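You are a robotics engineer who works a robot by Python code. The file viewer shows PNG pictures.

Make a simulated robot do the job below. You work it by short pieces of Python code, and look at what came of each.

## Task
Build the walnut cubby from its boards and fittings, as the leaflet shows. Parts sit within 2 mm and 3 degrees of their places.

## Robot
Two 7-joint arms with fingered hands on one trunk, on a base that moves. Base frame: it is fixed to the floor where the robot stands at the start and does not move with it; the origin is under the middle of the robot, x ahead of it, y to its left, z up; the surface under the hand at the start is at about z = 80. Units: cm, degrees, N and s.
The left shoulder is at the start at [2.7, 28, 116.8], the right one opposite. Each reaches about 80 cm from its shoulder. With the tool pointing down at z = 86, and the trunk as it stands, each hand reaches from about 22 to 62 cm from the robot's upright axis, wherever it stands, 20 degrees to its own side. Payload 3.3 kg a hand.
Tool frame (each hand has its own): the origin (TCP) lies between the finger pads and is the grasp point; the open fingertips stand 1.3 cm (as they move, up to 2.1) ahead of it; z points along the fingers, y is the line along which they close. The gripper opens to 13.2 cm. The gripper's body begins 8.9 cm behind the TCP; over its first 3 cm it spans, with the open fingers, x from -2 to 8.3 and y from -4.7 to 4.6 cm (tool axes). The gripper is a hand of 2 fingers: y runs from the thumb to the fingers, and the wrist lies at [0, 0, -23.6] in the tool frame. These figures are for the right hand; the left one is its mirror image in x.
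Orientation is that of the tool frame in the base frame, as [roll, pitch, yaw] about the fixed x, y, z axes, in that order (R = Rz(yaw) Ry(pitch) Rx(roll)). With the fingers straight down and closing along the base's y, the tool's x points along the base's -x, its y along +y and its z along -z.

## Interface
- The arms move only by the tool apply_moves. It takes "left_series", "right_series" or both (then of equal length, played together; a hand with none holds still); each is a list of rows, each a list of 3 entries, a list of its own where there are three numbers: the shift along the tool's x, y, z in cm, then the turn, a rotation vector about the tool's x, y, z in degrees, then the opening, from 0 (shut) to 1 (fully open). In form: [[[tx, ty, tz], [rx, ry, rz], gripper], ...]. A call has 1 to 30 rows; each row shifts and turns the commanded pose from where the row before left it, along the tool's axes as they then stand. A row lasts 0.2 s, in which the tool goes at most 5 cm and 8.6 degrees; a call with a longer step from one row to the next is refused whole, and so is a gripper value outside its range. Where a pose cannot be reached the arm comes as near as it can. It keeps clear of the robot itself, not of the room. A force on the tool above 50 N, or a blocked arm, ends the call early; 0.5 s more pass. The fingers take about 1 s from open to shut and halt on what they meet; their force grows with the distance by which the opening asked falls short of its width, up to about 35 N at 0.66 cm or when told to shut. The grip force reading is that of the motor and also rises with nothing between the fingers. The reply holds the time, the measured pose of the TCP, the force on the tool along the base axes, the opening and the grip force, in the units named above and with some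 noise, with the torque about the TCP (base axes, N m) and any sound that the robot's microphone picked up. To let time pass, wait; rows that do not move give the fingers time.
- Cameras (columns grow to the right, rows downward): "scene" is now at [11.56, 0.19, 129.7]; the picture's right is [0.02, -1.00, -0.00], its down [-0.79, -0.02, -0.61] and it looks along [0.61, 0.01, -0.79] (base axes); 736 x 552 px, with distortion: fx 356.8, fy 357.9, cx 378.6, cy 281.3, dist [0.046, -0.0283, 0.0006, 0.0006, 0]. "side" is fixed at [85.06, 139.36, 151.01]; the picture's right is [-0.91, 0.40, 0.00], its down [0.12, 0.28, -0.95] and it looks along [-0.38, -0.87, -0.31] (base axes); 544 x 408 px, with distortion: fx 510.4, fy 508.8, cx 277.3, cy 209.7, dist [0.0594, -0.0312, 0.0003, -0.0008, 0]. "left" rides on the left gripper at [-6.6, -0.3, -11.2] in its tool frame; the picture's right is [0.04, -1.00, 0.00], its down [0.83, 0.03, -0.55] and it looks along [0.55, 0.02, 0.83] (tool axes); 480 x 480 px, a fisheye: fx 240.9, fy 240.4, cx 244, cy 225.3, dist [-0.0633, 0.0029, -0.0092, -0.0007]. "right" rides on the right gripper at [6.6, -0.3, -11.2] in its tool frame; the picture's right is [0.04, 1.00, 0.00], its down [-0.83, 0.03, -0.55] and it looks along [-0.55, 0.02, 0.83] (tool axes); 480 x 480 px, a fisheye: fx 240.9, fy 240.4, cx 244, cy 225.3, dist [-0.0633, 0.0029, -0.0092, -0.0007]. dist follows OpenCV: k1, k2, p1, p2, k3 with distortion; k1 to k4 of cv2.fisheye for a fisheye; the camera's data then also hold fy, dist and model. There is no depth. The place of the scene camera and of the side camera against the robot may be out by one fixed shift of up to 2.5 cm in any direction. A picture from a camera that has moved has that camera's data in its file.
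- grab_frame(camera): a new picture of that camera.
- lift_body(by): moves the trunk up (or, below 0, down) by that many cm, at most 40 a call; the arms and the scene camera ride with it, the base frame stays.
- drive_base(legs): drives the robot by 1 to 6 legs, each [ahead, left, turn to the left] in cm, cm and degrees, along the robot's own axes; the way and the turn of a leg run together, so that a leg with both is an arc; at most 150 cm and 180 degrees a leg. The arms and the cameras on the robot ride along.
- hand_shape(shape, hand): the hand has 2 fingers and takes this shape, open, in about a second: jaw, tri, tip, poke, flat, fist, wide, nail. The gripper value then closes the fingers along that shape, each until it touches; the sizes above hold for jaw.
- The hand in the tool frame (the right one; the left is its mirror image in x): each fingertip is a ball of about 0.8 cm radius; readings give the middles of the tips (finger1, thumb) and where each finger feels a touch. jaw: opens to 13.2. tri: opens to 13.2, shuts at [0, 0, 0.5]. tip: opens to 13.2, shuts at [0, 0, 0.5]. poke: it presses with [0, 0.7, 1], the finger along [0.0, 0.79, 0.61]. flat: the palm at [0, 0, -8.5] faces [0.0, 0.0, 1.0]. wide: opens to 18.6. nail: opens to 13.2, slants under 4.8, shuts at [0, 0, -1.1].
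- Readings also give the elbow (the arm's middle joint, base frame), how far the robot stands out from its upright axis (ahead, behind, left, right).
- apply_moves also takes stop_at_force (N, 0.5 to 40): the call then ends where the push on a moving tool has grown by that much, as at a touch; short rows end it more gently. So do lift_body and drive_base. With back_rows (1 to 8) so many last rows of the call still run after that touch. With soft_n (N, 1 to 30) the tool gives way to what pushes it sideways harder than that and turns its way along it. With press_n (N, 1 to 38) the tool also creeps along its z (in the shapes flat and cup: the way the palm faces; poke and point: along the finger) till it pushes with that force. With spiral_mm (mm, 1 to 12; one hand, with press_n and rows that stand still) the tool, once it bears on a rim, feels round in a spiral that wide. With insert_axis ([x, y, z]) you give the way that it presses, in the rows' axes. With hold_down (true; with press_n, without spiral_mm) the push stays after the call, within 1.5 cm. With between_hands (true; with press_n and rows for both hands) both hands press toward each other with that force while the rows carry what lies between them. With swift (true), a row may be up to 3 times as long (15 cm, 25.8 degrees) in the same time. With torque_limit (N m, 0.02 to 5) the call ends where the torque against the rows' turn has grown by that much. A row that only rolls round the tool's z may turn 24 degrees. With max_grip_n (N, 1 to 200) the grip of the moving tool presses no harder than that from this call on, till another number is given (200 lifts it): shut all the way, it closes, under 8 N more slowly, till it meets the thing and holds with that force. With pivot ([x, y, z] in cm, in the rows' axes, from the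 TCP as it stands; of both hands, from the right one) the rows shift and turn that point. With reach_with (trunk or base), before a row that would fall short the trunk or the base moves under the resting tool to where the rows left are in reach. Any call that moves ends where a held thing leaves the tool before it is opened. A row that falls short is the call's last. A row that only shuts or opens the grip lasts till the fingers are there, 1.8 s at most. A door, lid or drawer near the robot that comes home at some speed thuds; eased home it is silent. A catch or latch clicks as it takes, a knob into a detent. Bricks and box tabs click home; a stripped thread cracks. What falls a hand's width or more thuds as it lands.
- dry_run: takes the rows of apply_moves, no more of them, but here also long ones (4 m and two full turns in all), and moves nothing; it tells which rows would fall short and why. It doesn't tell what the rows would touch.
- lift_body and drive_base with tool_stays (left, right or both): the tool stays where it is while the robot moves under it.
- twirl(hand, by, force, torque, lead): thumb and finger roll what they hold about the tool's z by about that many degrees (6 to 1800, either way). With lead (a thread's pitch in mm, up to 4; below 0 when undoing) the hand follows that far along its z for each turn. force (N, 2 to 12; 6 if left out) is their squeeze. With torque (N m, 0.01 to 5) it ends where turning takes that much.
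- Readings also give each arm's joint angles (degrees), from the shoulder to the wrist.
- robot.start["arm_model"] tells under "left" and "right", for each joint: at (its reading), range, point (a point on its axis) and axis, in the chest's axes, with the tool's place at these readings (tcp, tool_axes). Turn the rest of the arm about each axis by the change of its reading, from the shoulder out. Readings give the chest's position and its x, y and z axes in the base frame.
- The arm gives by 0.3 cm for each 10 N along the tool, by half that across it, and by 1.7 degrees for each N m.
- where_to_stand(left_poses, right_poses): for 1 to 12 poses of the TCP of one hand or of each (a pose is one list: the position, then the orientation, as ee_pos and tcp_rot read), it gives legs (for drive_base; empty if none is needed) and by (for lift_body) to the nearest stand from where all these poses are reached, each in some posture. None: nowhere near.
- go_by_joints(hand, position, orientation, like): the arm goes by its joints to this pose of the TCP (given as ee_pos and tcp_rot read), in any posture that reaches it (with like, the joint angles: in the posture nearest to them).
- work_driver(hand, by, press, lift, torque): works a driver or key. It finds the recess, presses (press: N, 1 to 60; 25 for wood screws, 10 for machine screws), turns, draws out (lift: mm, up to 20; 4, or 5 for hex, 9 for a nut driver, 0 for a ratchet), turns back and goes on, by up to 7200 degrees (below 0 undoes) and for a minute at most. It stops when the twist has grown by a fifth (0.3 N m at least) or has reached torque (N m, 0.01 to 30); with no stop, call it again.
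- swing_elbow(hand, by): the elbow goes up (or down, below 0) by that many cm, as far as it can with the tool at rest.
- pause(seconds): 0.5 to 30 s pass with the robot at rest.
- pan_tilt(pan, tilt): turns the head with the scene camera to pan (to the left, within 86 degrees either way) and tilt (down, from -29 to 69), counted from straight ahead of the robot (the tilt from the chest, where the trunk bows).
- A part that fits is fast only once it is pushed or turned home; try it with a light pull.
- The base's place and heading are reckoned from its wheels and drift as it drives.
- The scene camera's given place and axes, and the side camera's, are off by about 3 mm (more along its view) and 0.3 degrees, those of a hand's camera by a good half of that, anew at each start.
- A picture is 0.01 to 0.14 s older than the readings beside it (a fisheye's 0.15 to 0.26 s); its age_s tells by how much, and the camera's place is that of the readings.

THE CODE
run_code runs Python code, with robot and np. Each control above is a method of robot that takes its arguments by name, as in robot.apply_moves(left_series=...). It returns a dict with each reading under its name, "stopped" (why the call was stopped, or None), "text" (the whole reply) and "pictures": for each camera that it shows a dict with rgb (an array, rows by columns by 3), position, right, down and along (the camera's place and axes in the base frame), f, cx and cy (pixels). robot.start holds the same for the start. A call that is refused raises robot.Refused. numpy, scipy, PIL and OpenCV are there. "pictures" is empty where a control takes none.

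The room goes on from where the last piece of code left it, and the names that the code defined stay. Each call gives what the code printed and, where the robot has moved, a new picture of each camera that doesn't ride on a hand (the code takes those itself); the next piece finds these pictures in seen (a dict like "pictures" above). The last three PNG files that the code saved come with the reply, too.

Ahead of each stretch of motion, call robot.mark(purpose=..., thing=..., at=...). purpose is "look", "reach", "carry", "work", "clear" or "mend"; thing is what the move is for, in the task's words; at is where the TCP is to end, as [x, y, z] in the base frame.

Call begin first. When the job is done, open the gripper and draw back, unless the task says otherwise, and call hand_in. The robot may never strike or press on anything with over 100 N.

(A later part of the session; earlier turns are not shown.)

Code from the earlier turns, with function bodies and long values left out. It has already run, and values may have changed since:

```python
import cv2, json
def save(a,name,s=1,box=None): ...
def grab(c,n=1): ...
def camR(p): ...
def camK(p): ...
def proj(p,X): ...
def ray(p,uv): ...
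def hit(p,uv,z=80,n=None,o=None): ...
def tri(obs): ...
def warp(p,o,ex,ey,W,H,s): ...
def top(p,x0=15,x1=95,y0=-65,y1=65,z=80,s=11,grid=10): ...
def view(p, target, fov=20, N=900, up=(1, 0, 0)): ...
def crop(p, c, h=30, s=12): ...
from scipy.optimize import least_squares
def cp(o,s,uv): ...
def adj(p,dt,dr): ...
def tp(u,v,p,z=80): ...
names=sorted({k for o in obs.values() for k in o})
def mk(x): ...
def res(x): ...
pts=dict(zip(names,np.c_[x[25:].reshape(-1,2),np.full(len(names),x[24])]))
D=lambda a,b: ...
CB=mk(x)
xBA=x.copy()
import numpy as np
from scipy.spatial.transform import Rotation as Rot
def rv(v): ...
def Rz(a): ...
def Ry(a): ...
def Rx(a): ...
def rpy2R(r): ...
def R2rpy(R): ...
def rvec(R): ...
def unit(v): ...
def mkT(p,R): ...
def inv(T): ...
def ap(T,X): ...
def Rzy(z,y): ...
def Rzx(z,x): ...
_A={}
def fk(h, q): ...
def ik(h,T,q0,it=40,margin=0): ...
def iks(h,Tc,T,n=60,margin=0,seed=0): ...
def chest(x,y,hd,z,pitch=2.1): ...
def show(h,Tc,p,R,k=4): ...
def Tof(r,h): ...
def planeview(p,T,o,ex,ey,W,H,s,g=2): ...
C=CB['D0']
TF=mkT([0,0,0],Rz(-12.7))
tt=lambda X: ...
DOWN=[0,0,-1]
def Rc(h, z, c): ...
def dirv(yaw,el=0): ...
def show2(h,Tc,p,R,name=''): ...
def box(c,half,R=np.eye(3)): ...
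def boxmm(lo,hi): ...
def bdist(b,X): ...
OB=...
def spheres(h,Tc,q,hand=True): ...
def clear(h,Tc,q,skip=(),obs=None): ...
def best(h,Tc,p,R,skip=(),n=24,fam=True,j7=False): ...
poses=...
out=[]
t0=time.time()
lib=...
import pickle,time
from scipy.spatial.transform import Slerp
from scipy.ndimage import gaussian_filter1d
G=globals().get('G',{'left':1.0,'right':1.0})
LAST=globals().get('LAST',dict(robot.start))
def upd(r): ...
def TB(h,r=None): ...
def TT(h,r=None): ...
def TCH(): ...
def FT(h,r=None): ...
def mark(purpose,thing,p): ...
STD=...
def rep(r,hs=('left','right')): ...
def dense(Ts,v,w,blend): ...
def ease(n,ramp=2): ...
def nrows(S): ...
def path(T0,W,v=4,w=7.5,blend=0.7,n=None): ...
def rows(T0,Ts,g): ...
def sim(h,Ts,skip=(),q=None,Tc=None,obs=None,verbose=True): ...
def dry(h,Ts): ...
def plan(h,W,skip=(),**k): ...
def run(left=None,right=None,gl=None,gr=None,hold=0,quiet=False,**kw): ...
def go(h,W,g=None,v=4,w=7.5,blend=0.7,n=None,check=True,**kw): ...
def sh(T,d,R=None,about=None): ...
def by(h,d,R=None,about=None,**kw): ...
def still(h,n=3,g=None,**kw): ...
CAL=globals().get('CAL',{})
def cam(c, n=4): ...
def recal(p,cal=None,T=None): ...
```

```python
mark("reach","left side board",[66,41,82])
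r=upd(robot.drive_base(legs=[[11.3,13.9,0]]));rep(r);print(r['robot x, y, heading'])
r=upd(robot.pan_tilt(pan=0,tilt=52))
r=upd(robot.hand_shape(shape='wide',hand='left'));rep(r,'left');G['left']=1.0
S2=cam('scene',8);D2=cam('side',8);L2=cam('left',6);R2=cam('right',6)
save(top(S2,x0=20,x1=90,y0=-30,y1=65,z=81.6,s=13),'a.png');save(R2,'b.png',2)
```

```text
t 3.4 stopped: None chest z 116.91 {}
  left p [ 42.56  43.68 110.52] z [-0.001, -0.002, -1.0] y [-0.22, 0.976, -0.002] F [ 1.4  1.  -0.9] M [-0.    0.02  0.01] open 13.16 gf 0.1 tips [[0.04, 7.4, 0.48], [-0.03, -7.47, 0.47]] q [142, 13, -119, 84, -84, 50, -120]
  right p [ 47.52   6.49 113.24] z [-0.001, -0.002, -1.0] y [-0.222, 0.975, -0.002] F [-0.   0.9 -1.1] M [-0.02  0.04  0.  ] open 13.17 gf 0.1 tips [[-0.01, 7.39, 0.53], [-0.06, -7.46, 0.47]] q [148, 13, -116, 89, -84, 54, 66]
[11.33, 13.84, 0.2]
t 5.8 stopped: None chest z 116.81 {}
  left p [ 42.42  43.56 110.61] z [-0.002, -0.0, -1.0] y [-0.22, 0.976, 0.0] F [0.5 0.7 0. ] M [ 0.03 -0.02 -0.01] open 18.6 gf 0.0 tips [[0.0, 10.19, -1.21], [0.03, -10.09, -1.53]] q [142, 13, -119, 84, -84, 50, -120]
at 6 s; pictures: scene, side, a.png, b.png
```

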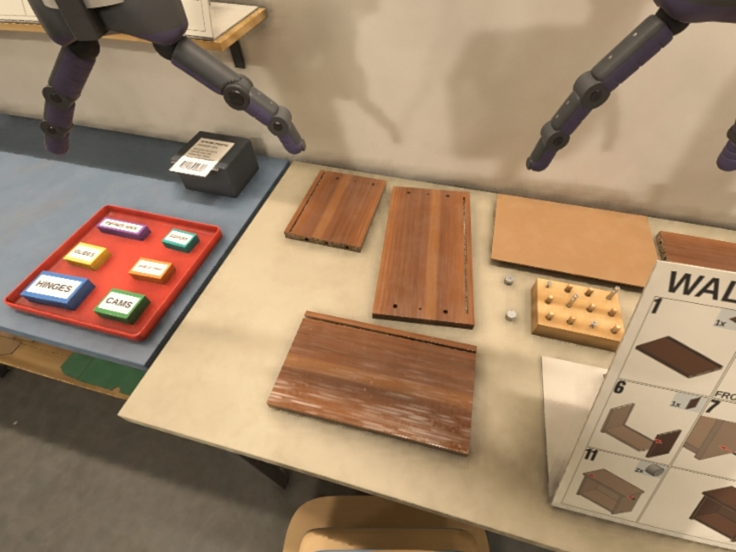

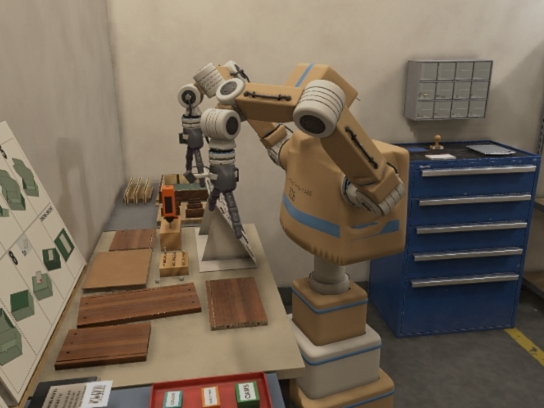

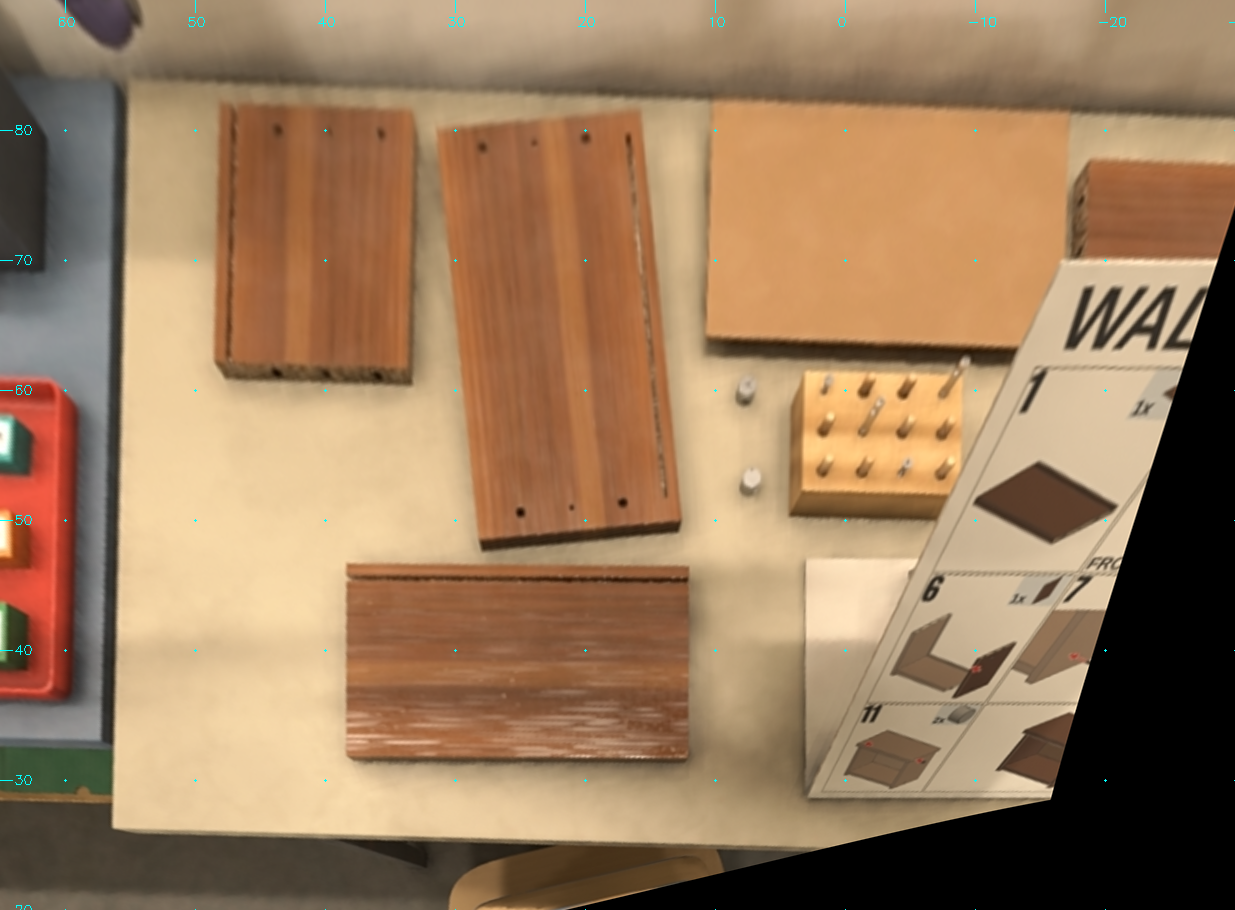

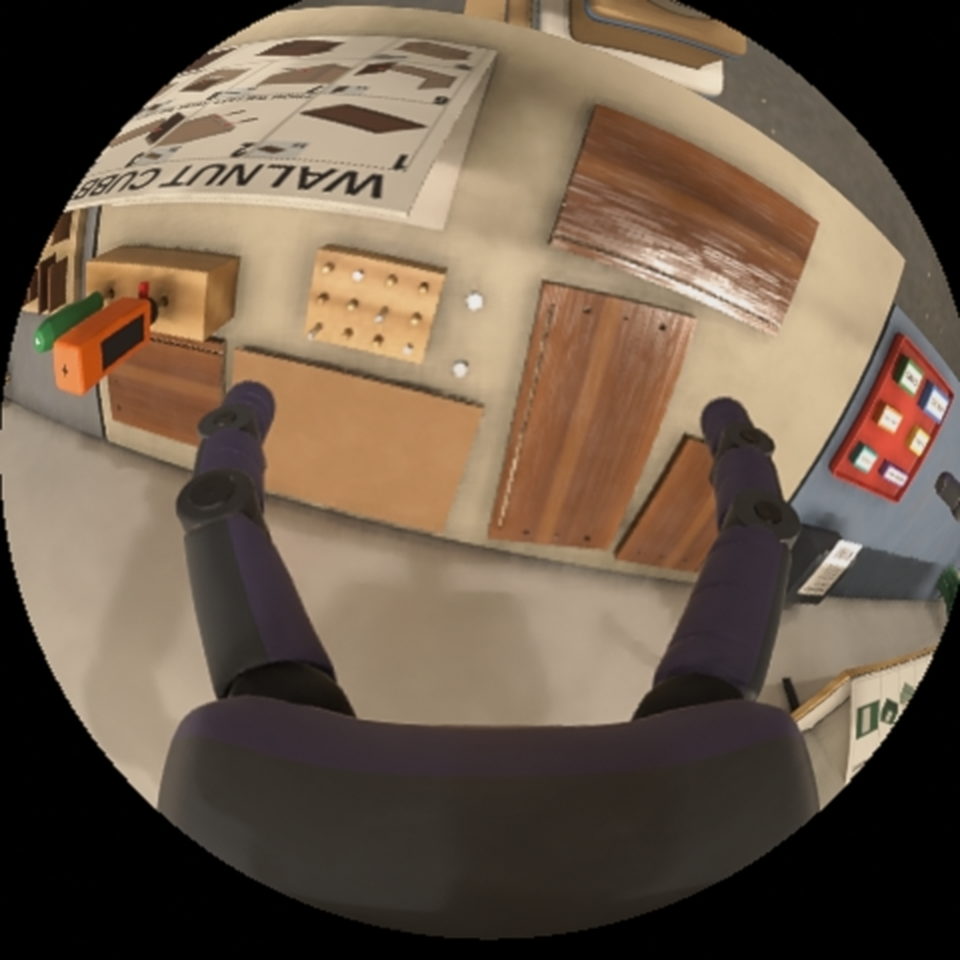

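```python
save(view(S2,[55,-2,84],22),'a.png');save(view(R2,[55,-2,84],32),'b.png');save(view(R2,[60,-25,88],60),'c.png')
lib=r'''
from scipy.ndimage import map_coordinates
def bedges(dim):
    E=[]
    for ax in range(3):
        o=[i for i in range(3) if i!=ax]
        for s0 in (0,1):
            for s1 in (0,1):
                a=np.zeros(3);a[o[0]]=s0*dim[o[0]];a[o[1]]=s1*dim[o[1]];b=a.copy();b[ax]=dim[ax]
                n0=np.zeros(3);n0[o[0]]=2*s0-1;n1=np.zeros(3);n1[o[1]]=2*s1-1;E.append((a,b,n0,n1))
    return E
def visedges(p,T,dim):
    c=ap(inv(T),p['position']);out=[]
    for i,(a,b,n0,n1) in enumerate(bedges(dim)):
        v=unit(c-(a+b)/2)
        if max(v@n0,v@n1)>0: out.append(i)
    return out
def draw(img,p,a,b,col=(0,255,0),n=20,dots=False):
    X=np.linspace(a,b,n);ok=(X-p['position'])@p['along']>0.5;u=proj(p,X[ok])
    if len(u)>1 and np.abs(u).max()<1e5:
        if dots:
            for q in u: cv2.circle(img,tuple((q*16).round().astype(int)),14,col,-1,cv2.LINE_AA,4)
        else: cv2.polylines(img,[(u*16).round().astype(np.int32)],False,col,1,cv2.LINE_AA,4)
def ring(img,p,c,n,r,col=(0,255,255)):
    n=unit(n);a=unit(np.cross(n,[0.3,0.5,0.8]));b=np.cross(n,a);t=np.linspace(0,2*np.pi,25)
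    u=proj(p,np.asarray(c)+r*(np.cos(t)[:,None]*a+np.sin(t)[:,None]*b))
    for q in u[::2]: cv2.circle(img,tuple((q*16).round().astype(int)),14,col,-1,cv2.LINE_AA,4)
def dbox(img,p,T,dim,col=(0,255,0),dots=True):
    E=bedges(dim)
    for i in visedges(p,T,dim): draw(img,p,ap(T,E[i][0]),ap(T,E[i][1]),col,n=max(3,int(np.linalg.norm(E[i][0]-E[i][1])*1.5)),dots=dots)
def findedge(p,X,dX,rng=3,thr=4):
    u=proj(p,X);t=proj(p,X+dX*0.01)-u;t/=np.linalg.norm(t,axis=1)[:,None];nn=np.c_[-t[:,1],t[:,0]]
    s=np.arange(-rng-1,rng+1.01,0.25)
    if 'f32' not in p: p['f32']=p['rgb'].astype(np.float32)
    prof=0
    for k in (-1,0,1):
        q=(u[:,None]+k*t[:,None]+s[None,:,None]*nn[:,None]).astype(np.float32)
        prof=prof+cv2.remap(p['f32'],q[...,0],q[...,1],cv2.INTER_CUBIC)/3
    g=np.linalg.norm(gaussian_filter1d(prof,2,axis=1,order=1,mode='nearest'),axis=2)*4
    gw=g*np.exp(-0.5*(s/(rng*1.2))**2);gw[:,:4]=0;gw[:,-4:]=0;i=gw.argmax(1);r=np.arange(len(u))
    for _ in range(4):
        i=np.clip(i,1,len(s)-2);i=i+(g[r,i+1]>g[r,i]).astype(int)-(g[r,i-1]>g[r,i]).astype(int)
    i=np.clip(i,1,len(s)-2);a,b,c=g[r,i-1],g[r,i],g[r,i+1];off=s[i]+0.25*np.clip(0.5*(a-c)/(a-2*b+c-1e-9),-1,1)
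    H,W=p['rgb'].shape[:2];ok=(b>thr)&(np.abs(off)<rng)&(u[:,0]>3)&(u[:,1]>3)&(u[:,0]<W-4)&(u[:,1]<H-4)&((X-p['position'])@p['along']>0.5)
    if p['model']=='fisheye': ok&=np.hypot(u[:,0]-240,u[:,1]-228)<232
    return u+off[:,None]*nn,nn,ok
def handmask(p,X):
    # True where a point is hidden by the camera's own hand (rough)
    if p.get('name') not in ('left','right'): return np.zeros(len(X),bool)
    u=proj(p,X);return u[:,1]>345
def boxobs(p,T,dim,rng,minsep=2.2,use=None,mask=None):
    E=bedges(dim);vis=visedges(p,T,dim);out=[];c=ap(inv(T),p['position'])
    for i in vis:
        a,b,n0,n1=E[i];L=np.linalg.norm(b-a)
        if L<3 or (use is not None and i not in use): continue
        f=np.linspace(0.06,0.94,int(L*1.5));Xl=a+f[:,None]*(b-a);X=ap(T,Xl);d=T[:3,:3]@unit(b-a)
        q,nn,ok=findedge(p,X,d,rng);ok&=~handmask(p,X)
        if mask is not None: ok&=mask(p,X)
        u=proj(p,X)
        for j in vis:
            if j!=i and j//4==i//4:
                uj=proj(p,ap(T,E[j][0]+f[:,None]*(b-a)));sep=((uj-u)*nn).sum(1);sil=(c-a)@n0*((c-a)@n1)<0
                if not sil: ok&=np.abs(sep)>minsep*2
                ok&=np.abs(((q-u)*nn).sum(1))<np.maximum(np.abs(((q-uj)*nn).sum(1)),1.0 if sil else 0)
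        if ok.sum()>2: out.append((i,Xl[ok]/dim,q[ok],nn[ok]))
    return out
def fitbox(ps,T,dim,free='xyZ',fdim='',rngs=(5,3,2),use=None,mask=None,verbose=True,prior=None):
    # free: x,y,z shifts and X,Y,Z turns about the box centre (table axes); fdim: '012'
    dim=np.array(dim,float);T=T.copy();idx=['xyzXYZ'.index(c) for c in free];di=[int(c) for c in fdim]
    for rng in rngs:
        O=[(p,boxobs(p,T,dim,rng,use=use,mask=mask)) for p in ps];c=ap(T,dim/2)
        def mdl(x):
            v=np.zeros(6);v[idx]=x[:len(idx)];d=dim.copy();d[di]+=x[len(idx):];return sh(T,v[:3],rv(v[3:]),c),d
        def f(x):
            T2,d=mdl(x);return np.concatenate([((proj(p,ap(T2,Xl*d))-q)*nn).sum(1) for p,o in O for i,Xl,q,nn in o]+[x*0.05])
        s=least_squares(f,np.zeros(len(idx)+len(di)),loss='cauchy',f_scale=0.4);T,dim=mdl(s.x)
    if verbose:
        print('fit c',ap(T,dim/2).round(2),'o',T[:3,3].round(2),'rpy',R2rpy(T[:3,:3]).round(2),'dim',dim.round(2),'n',len(s.fun),'mad %.2f'%np.median(np.abs(s.fun)))
        if verbose>1:
            for p,o in O: print('   ',p.get('name'),[(i,len(q),round(float(np.median(((proj(p,ap(T,Xl*dim))-q)*nn).sum(1))),2)) for i,Xl,q,nn in o])
    return T,dim
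def blob(p,X,r=0.4,n=(0,0,1),R=None,dark=True):
    # centre of a dark hole in the plane through X
    n=unit(n);a=unit(np.cross(n,[0.3,0.5,0.8]));b=np.cross(n,a);X=np.asarray(X,float);R=R or r*2.2
    for it in range(3):
        s=40/R;im=warp(p,X-R*a-R*b,a,b,2*R,2*R,s).astype(float).sum(2);N=len(im);g=(np.arange(N)/s-R);U,V=np.meshgrid(g,g);rr=np.hypot(U,V)
        if not dark: im=-im
        bg=np.median(im[rr>R*0.8]);mn=im[rr<R*0.8].min();w=np.clip((bg-im)/(bg-mn)-0.35,0,None)*(rr<R*0.85)
        X=X+a*(w*U).sum()/w.sum()+b*(w*V).sum()/w.sum()
    return X
'''
open('lib4.py','w').write(lib);exec(lib)
# board frames: x = length, y = width, z = thickness
TBo,dB=fitbox([S2],mkT([46.5,12,80],Rz(90)),[26.4,14.7,1.6],'xyZ','01',verbose=2)
fitbox([R2],TBo,dB,'xyZ','01',verbose=2);fitbox([L2],TBo,dB,'xyZ','01',verbose=2)
TLs,dS=fitbox([S2],mkT([61.7,33.5,80],Rz(0.8)),[19.8,14.9,1.6],'xyZ','01',verbose=2)
TTo,dT=fitbox([S2],mkT([49.9,12.6,80],Rz(5.7)),[31.7,15.6,1.6],'xyZ','01',verbose=2)
fitbox([R2],TTo,dT,'xyZ','01',verbose=2);
```

```text
fit c [39.19 25.22 80.8 ] o [46.53 12.   80.  ] rpy [ 0.    0.   89.75] dim [26.37 14.8   1.6 ] n 127 mad 0.13
    scene [(1, 39, 0.02), (2, 39, -0.0), (5, 22, -0.07), (7, 22, -0.0)]
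fit c [38.69 24.89 80.8 ] o [46.09 11.54 80.  ] rpy [ 0.    0.   89.69] dim [26.62 14.95  1.6 ] n 126 mad 0.06
    right [(1, 38, 0.02), (3, 39, 0.0), (4, 22, -0.03), (7, 22, -0.0)]
fit c [38.94 25.4  80.8 ] o [46.19 12.06 80.  ] rpy [ 0.    0.   89.31] dim [26.52 14.82  1.6 ] n 120 mad 0.10
    left [(0, 32, 0.0), (3, 39, -0.01), (5, 22, 0.0), (6, 22, -0.01)]
fit c [71.92 40.92 80.8 ] o [61.79 33.74 80.  ] rpy [ 0.    0.   -1.54] dim [19.87 14.9   1.6 ] n 128 mad 0.11
    scene [(0, 29, 0.0), (3, 29, 0.01), (4, 22, -0.17), (5, 21, 0.32), (7, 22, -0.01)]
fit c [65.07 22.01 80.8 ] o [50.09 12.57 80.  ] rpy [0.  0.  5.8] dim [31.72 15.76  1.6 ] n 168 mad 0.11
    scene [(1, 47, 0.01), (3, 47, 0.02), (4, 23, -0.25), (5, 23, 0.29), (7, 23, -0.01)]
fit c [64.52 21.53 80.8 ] o [49.6  12.04 80.  ] rpy [0.   0.   5.82] dim [31.6  15.84  1.6 ] n 138 mad 0.13
    right [(0, 47, -0.02), (3, 46, 0.0), (4, 17, 0.04), (7, 23, -0.02)]
at 6 s; pictures: a.png, b.png, c.png
```

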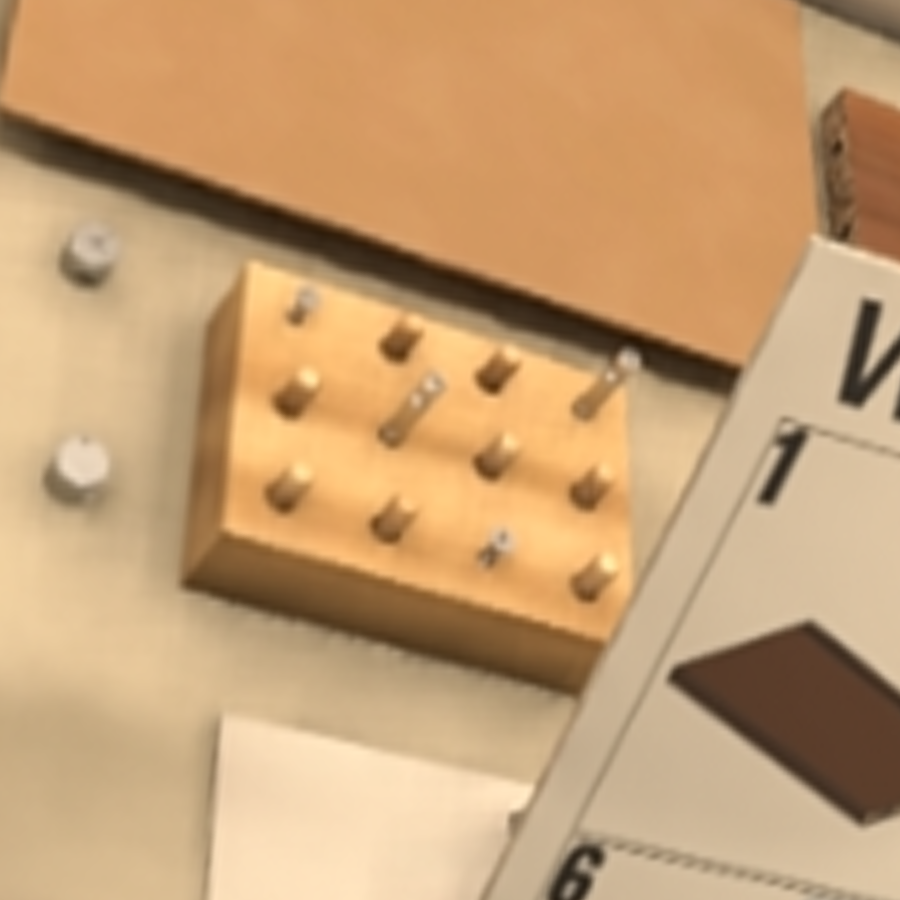

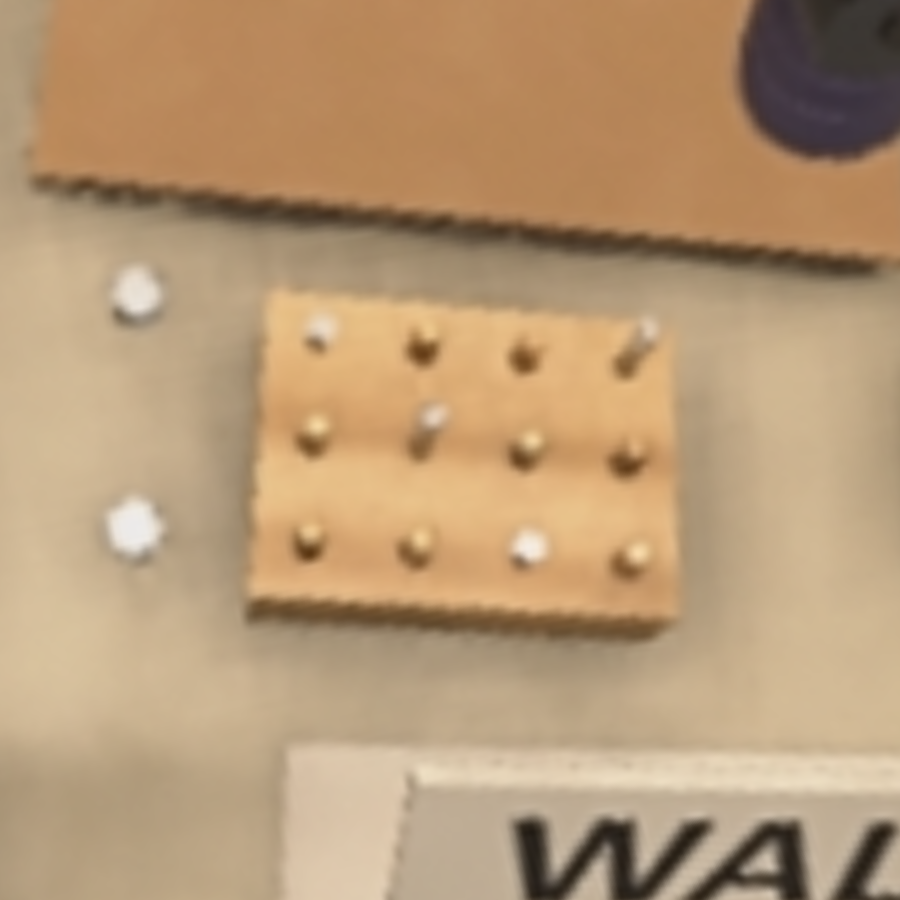

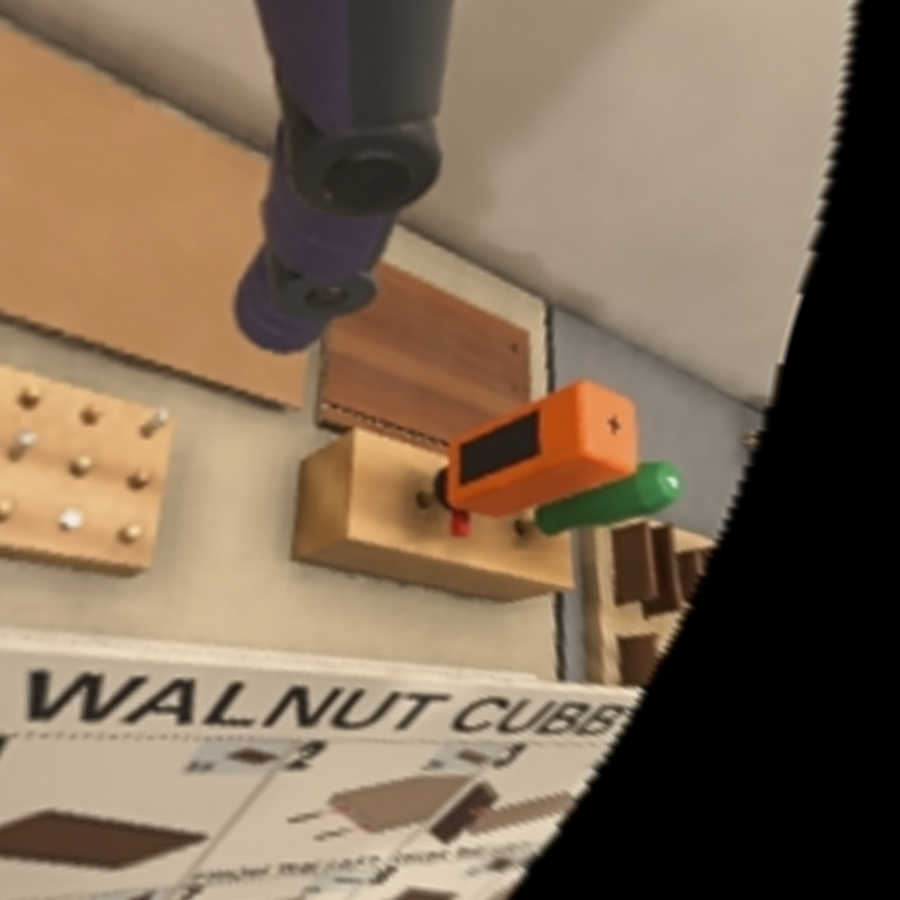

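```python
ux=TLs[:3,0];cS=ap(TLs,dS/2)
gp=cS-5.5*ux; gp[2]=81
zt=dirv(-1.5,-62)
for c in ([1,0,0],[-1,0,0]):
    Rg=Rc('left',zt,Rz(-1.5)@c);Tg=mkT(gp,Rg);Tp=sh(Tg,[-1.5,0,4.5])
    Ts=plan('left',[sh(Tp,[-3,0,5]),Tp,Tg])
    Q,E,cl=sim('left',Ts,verbose=False);print(Q[::5].round())
```

```text
sim left n 12 err 0.0@11 clear 8.4 table@11 margin 3 j5@0 qend [  92.   -5. -133.   40.  -37.   12. -132.]
  dry: every row is in reach
[[ 140.   13. -118.   83.  -81.   47. -118.]
 [ 121.   11. -121.   82.  -59.   15. -117.]
 [  95.   -3. -132.   46.  -38.   10. -131.]]
sim left n 27 err 0.0@24 clear 6.2 table@26 margin 1 j5@0 qend [  84.   -3. -104.   30.  -50.   -2.   22.]
  dry: every row is in reach
[[ 141.   13. -119.   82.  -83.   49. -117.]
 [ 129.   19. -111.   79.  -79.   39.  -82.]
 [ 118.   24. -103.   81.  -73.   25.  -45.]
 [ 108.   24.  -98.   82.  -68.    8.   -9.]
 [ 100.   18.  -96.   75.  -66.   -7.   24.]
 [  86.    0. -102.   38.  -53.   -6.   25.]]
at 6 s; pictures: scene, side
```

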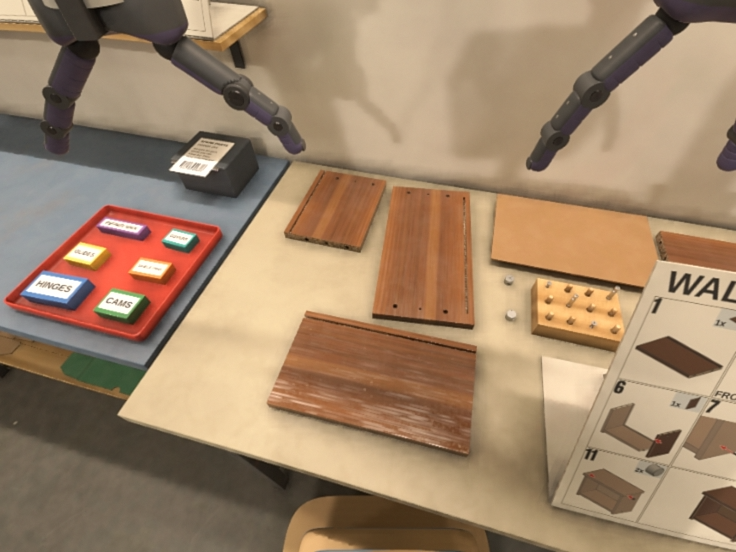

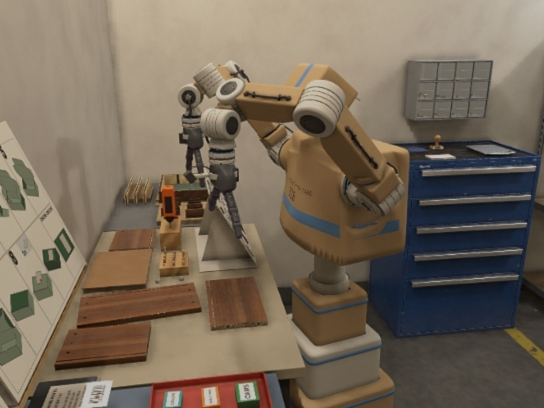

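```python
Rg=Rc('left',zt,Rz(-1.5)@[1,0,0]);Tg=mkT(gp,Rg);Tp=sh(Tg,[-1.5,0,4.5])
mark("reach","left side board",gp)
r=go('left',[sh(Tp,[-3,0,5]),Tp],g=0.9)
print(Tp[:3,3],LAST['left_elbow'])
L3=cam('left');S3=cam('scene')
T_,d_=fitbox([L3],TLs,dS,'xyZ','01',verbose=2)
im=view(L3,[68,41,81],100);dbox(im['rgb'],im,T_,d_);save(im,'a.png')
```

```text
t 8.2 stopped: None chest z 116.86 {"left joints allow a turn about the tool's z of": [50.0, -360.0]}
  left p [64.95 41.01 85.42] z [0.465, -0.01, -0.885] y [0.025, 1.0, 0.002] F [ 0.2 -1.2  0.2] M [-0.03 -0.02 -0.02] open 16.69 gf 0.1 tips [[0.03, 9.23, -0.63], [0.02, -9.24, -0.73]] q [101, 1, -129, 58, -42, 7, -128]
[64.92 41.06 85.5 ] [42.81, 40.27, 119.96]
fit c [72.06 40.95 80.8 ] o [61.99 33.91 80.  ] rpy [ 0.   0.  -1.8] dim [19.69 14.72  1.6 ] n 107 mad 0.11
    left [(1, 29, -0.03), (3, 29, 0.04), (5, 22, -0.02), (7, 22, 0.02)]
at 8 s; pictures: scene, side, a.png
```

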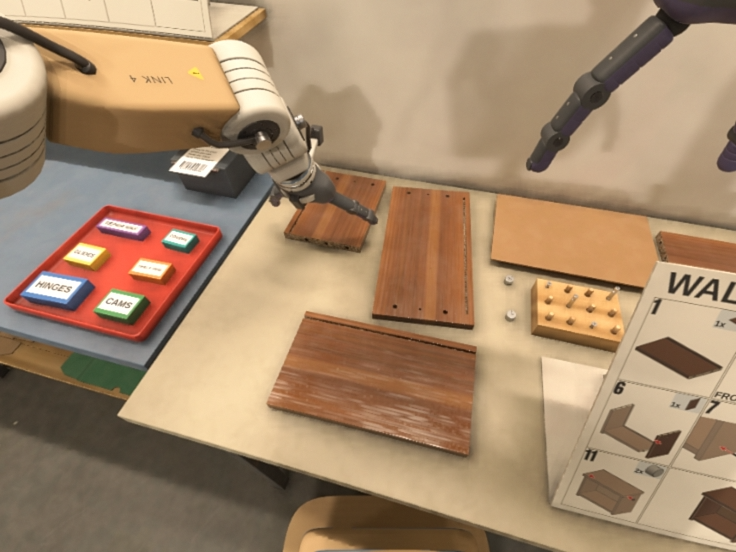

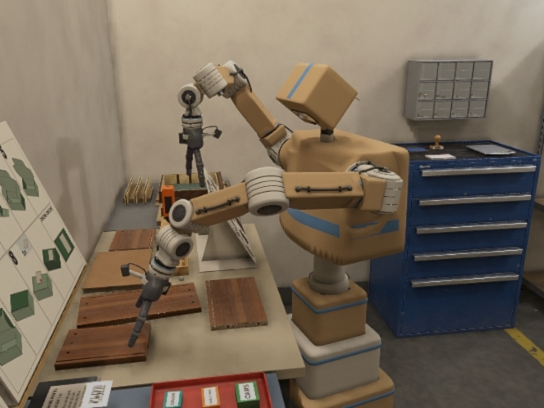

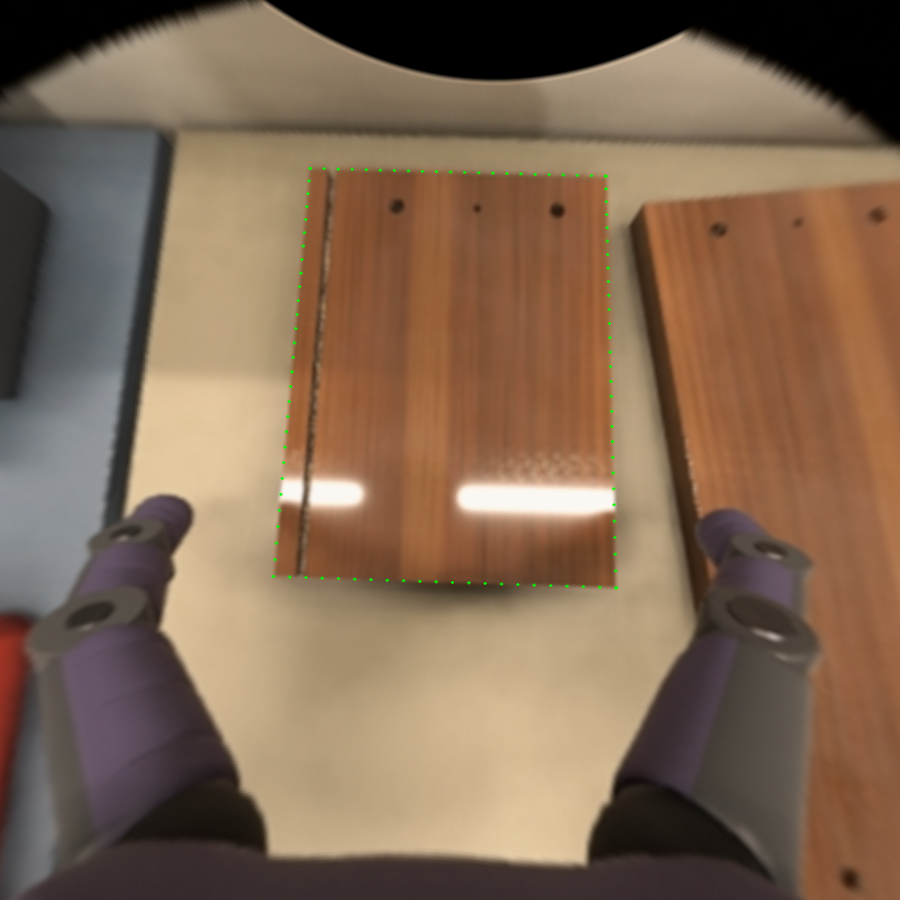

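```python
TLs,dS=T_,d_
for y in (2.4,6.4,10.4):
    X=blob(L3,ap(TLs,[17.5,y,1.6]),0.4 if y!=6.4 else 0.25);print(ap(inv(TLs),X))
ux=TLs[:3,0];cS=ap(TLs,dS/2);gp=cS-5.5*ux;gp[2]=81.5
Rg=Rc('left',dirv(-1.8,-62),Rz(-1.8)@[1,0,0])
r=go('left',mkT(gp,Rg),g=0.86,v=2,check=False)
r=by('left',[0,0,-1.6],n=8,stop_at_force=3,check=False)
```

```text
[17.71  2.41  1.6 ]
[17.71  6.33  1.6 ]
[17.72 10.26  1.6 ]
t 9.9 stopped: None chest z 116.81 {"left joints allow a turn about the tool's z of": [50.0, -360.0]}
  left p [66.82 41.23 81.44] z [0.474, -0.02, -0.88] y [0.034, 0.999, -0.005] F [ 1.2 -0.7 -0.1] M [-0.02  0.01  0.01] open 16.04 gf 0.1 tips [[-0.01, 8.81, -0.28], [0.01, -8.92, -0.4]] q [92, -3, -128, 42, -40, 9, -136]
t 12.1 stopped: stopped in row 8 (left hand): the force on the tool changed by as much as was asked; the commanded pose now lies on the row's line, as far along as the tool got chest z 116.81 {'left_touch': [[0.29, 8.8, 0.29], None], "left joints allow a turn about the tool's z of": [50.0, -360.0], 'stopped in row 8 (left hand)': "the force on the tool changed by as much as was asked; the commanded pose now lies on the row's line, as far along as the tool got"}
  left p [66.82 41.3  80.4 ] z [0.474, -0.018, -0.88] y [0.033, 0.999, -0.003] F [ 0.6  0.1 -0.3] M [ 0.01 -0.05  0.01] open 16.05 gf 0.1 tips [[-0.01, 8.81, -0.28], [0.01, -8.92, -0.4]] q [90, -4, -129, 40, -38, 9, -136]
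at 12 s; pictures: scene, side
```

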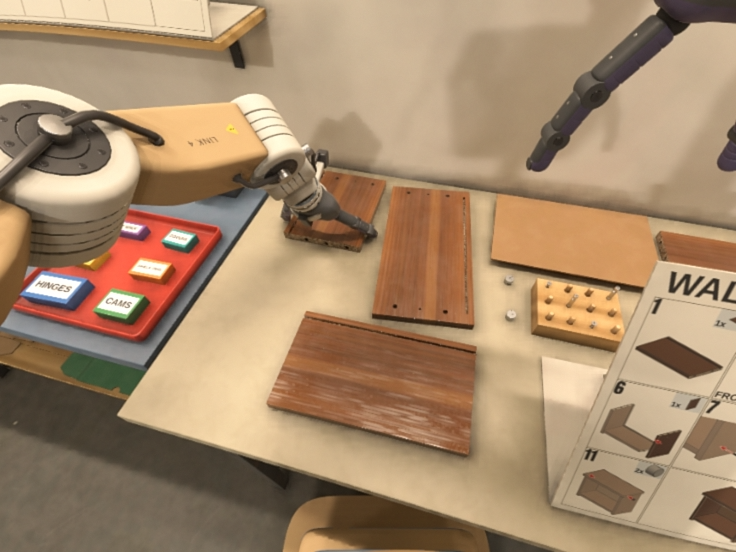

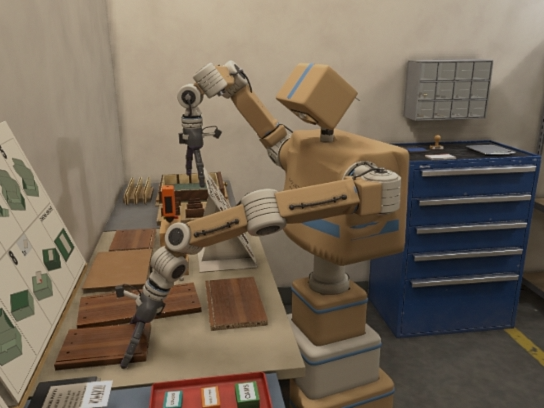

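```python
r=by('left',[0,0,0.42],n=2,check=False,quiet=True)
r=still('left',1,g=0)
r=still('left',3)
```

```text
t 14.9 stopped: None chest z 116.82 {'left_mean force': [-0.41, 0.32, 1.61], 'left_touch': [[-0.03, 7.33, -0.43], [0.11, -7.76, -0.29]], 'right_mean force': [-0.1, 0.15, 0.03], "left joints allow a turn about the tool's z of": [50.0, -360.0]}
  left p [66.53 41.37 81.21] z [0.475, -0.028, -0.88] y [0.036, 0.999, -0.012] F [-1.5  0.3  3.5] M [-0.27  0.05 -0.12] open 14.14 gf 35.5 tips [[0.0, 7.84, 0.25], [0.04, -8.24, -0.02]] q [92, -2, -128, 43, -39, 8, -136]
t 15.7 stopped: None chest z 116.82 {'left_mean force': [-1.42, 1.23, 4.06], 'left_touch': [[-0.01, 7.34, -0.52], [0.13, -7.71, -0.26]], 'right_mean force': [-0.27, 0.02, -0.21], "left joints allow a turn about the tool's z of": [50.0, -360.0]}
  left p [66.54 41.37 81.21] z [0.475, -0.028, -0.88] y [0.036, 0.999, -0.012] F [-1.4  1.4  3.6] M [-0.18  0.03 -0.09] open 13.66 gf 34.8 tips [[0.0, 7.84, 0.25], [0.04, -8.24, -0.02]] q [92, -2, -128, 43, -39, 8, -136]
at 16 s; pictures: scene, side
```

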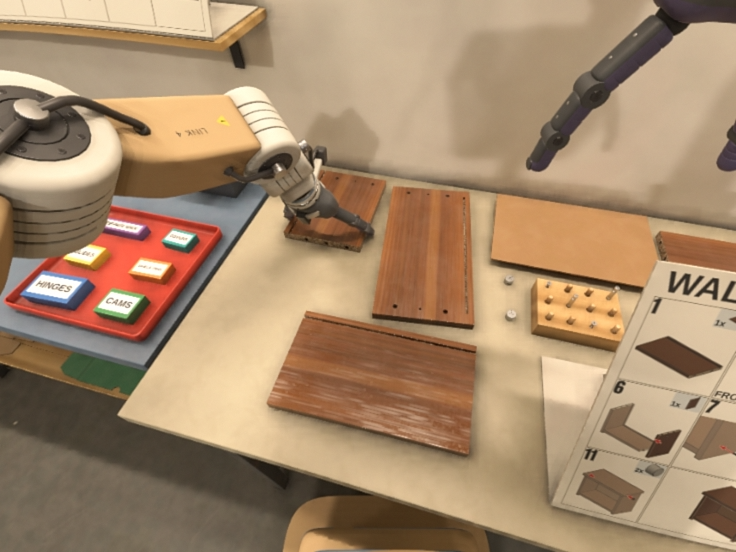

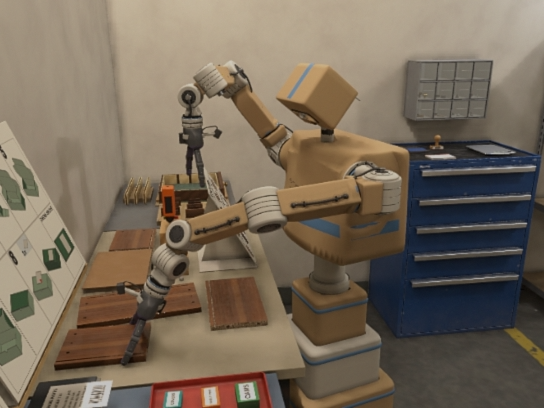

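```python
mark("carry","left side board",[38,48.3,81.3])
r=by('left',[0,0,1.2],n=4,hold=5,check=False)
L4=cam('left');D4=cam('side',6)
T_,d_=fitbox([L4],sh(TLs,[0,0,0.6]),dS,'xyzXYZ','',verbose=2,rngs=(10,6,3,2))
im=view(L4,[68,41,81],110);dbox(im['rgb'],im,T_,d_);save(im,'a.png');save(view(D4,[70,41,84],16,up=(0,0,1)),'b.png')
```

```text
t 17.6 stopped: None chest z 116.87 {'left_mean force': [-0.18, 0.22, -2.29], 'left_touch': [[0.02, 7.27, -0.4], [0.05, -7.66, -0.31]], 'right_mean force': [-0.07, 0.11, 0.13], "left joints allow a turn about the tool's z of": [50.0, -360.0]}
  left p [66.53 41.21 82.13] z [0.474, -0.021, -0.88] y [0.033, 0.999, -0.006] F [-1.   0.3 -1.9] M [-0.06  0.04  0.02] open 13.65 gf 35.0 tips [[0.0, 7.84, 0.25], [0.04, -8.24, -0.02]] q [94, -2, -128, 45, -40, 8, -135]
fit c [72.   40.89 81.39] o [61.93 33.8  81.15] rpy [ 0.52  3.61 -1.53] dim [19.69 14.72  1.6 ] n 103 mad 0.12
    left [(1, 25, -0.05), (3, 28, 0.06), (5, 22, -0.04), (7, 22, 0.09)]
at 18 s; pictures: scene, side, a.png, b.png
```

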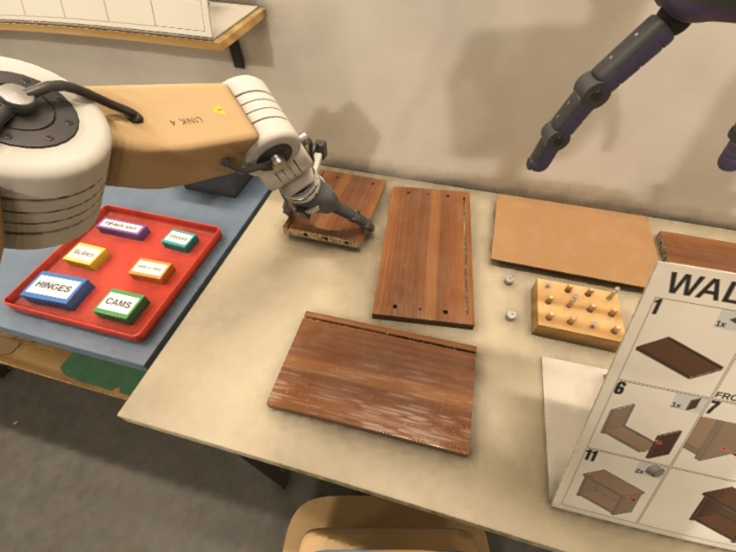

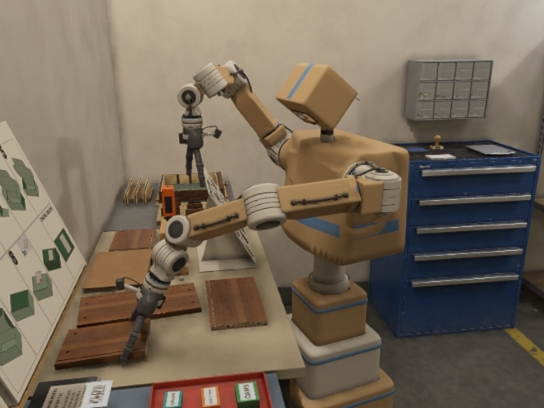

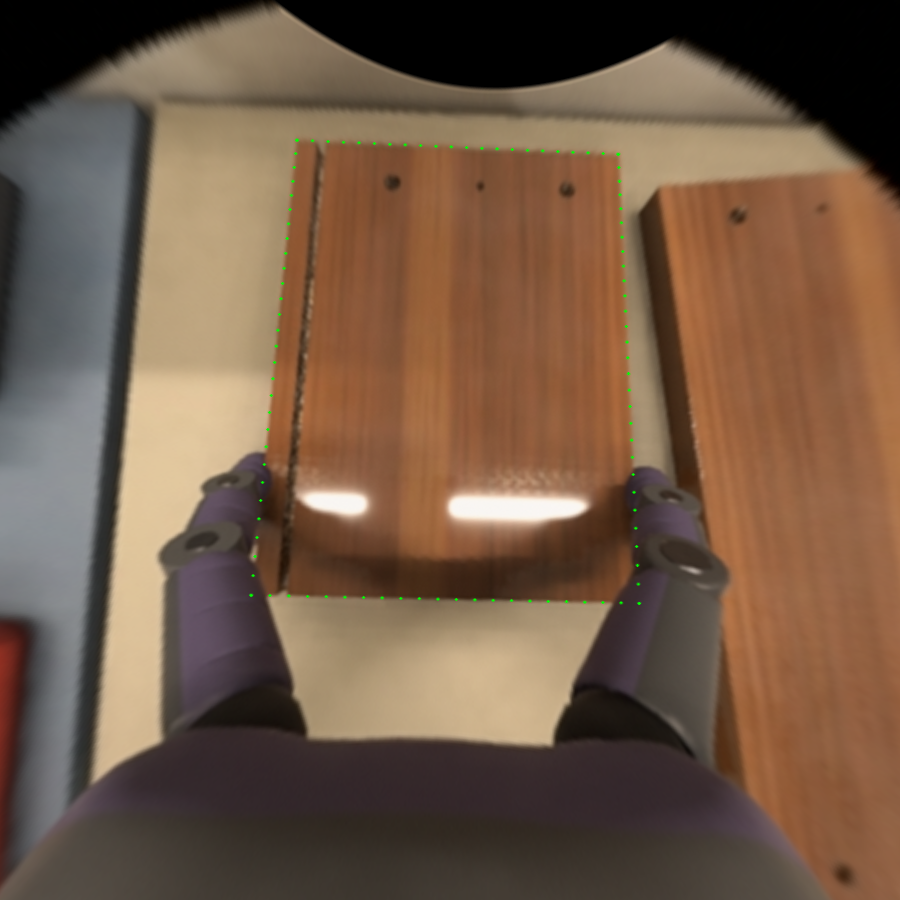

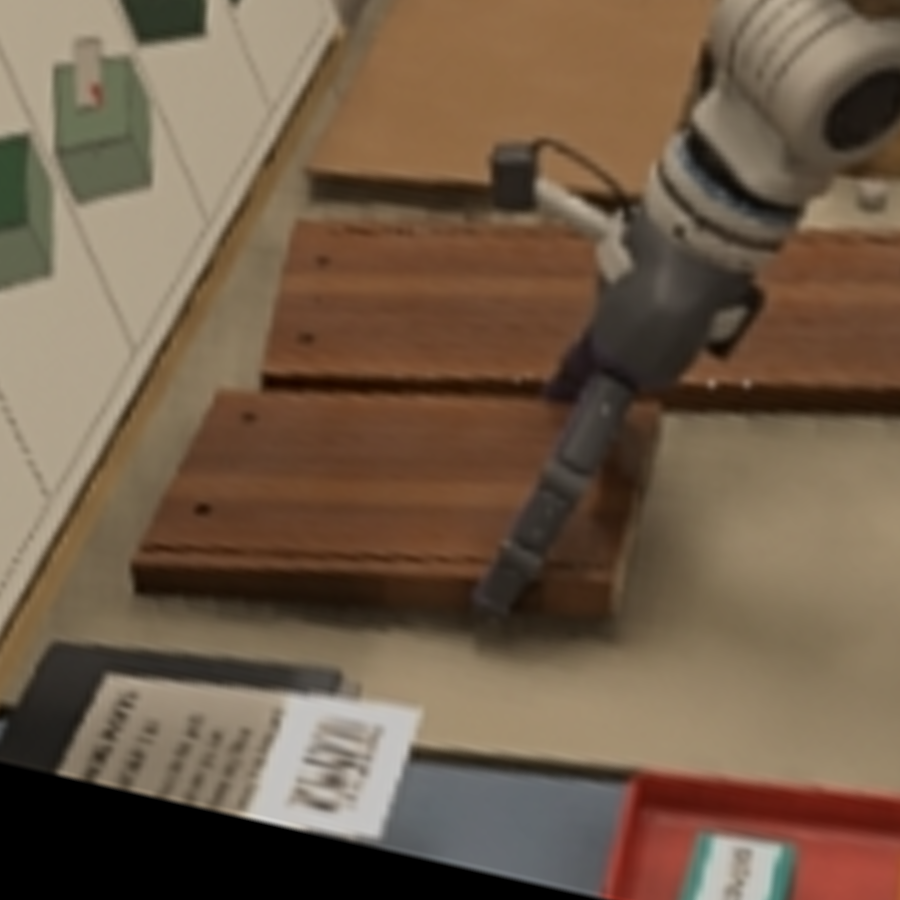

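```python
def ftm(h,n=4):
    F=[];M=[]
    for i in range(n):
        r=upd(robot.pause(seconds=0.5));f,m=FT(h,r);F.append(TF[:3,:3].T@np.array(r.get(h+'_mean force',r[h+'_wrist_force'])));M.append(m)
    print(h,'mean F',np.mean(F,0).round(2),'M',np.mean(M,0).round(3),r.get(h+'_touch'));return np.mean(F,0),np.mean(M,0)
ftm('left',3)
T0=TT('left')
Tq=mkT([40.0,48.0,83.5],Rc('left',dirv(0,-70),[1,0,0]))
Tm=mkT([52,46.5,83.5],Rc('left',dirv(0,-66),[1,0,0]))
Ts=plan('left',[Tm,Tq],v=2.5)
r=run(left=Ts)
ftm('left',3)
L5=cam('left');S5=cam('scene')
T_,d_=fitbox([L5],sh(sh(TLs,TT('left')[:3,3]-[66.53,41.21,81.2]),[0,0,0],Rz(1.8)@Ry(9),TT('left')[:3,3]),dS,'xyzXYZ','',verbose=2,rngs=(14,10,6,3,2))
im=view(L5,[42,48,81],110);dbox(im['rgb'],im,T_,d_);save(im,'a.png')
```

```text
left mean F [-0.11  0.23 -2.  ] M [-0.08  0.02  0.03] [[-0.02, 7.25, -0.38], [0.12, -7.69, -0.28]]
sim left n 13 err 0.0@1 clear 9.5 table@0 margin 18 j4@12 qend [ 109.   37. -127.  126.  -53.  -22. -111.]
  dry: every row is in reach
t 22.2 stopped: None chest z 116.85 {'left_touch': [[0.04, 7.31, -0.37], [0.07, -7.67, -0.11]], "left joints allow a turn about the tool's z of": [60.0, -280.0]}
  left p [39.94 48.03 83.55] z [0.344, 0.003, -0.939] y [-0.004, 1.0, 0.002] F [-0.1 -0.4 -2.4] M [-0.07 -0.02 -0.05] open 13.65 gf 35.1 tips [[0.0, 7.84, 0.25], [-0.03, -8.17, -0.05]] q [108, 38, -124, 127, -57, -23, -110]
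left mean F [-0.26  0.24 -1.89] M [-0.08 -0.02  0.05] [[0.06, 7.31, -0.43], [0.09, -7.62, -0.21]]
fit c [45.21 48.03 82.52] o [35.57 40.37 82.95] rpy [-1.17  6.3   1.65] dim [19.69 14.72  1.6 ] n 96 mad 0.16
    left [(1, 28, -0.04), (3, 27, 0.05), (5, 22, -0.02), (7, 13, 1.45)]
at 24 s; pictures: scene, side, a.png
```

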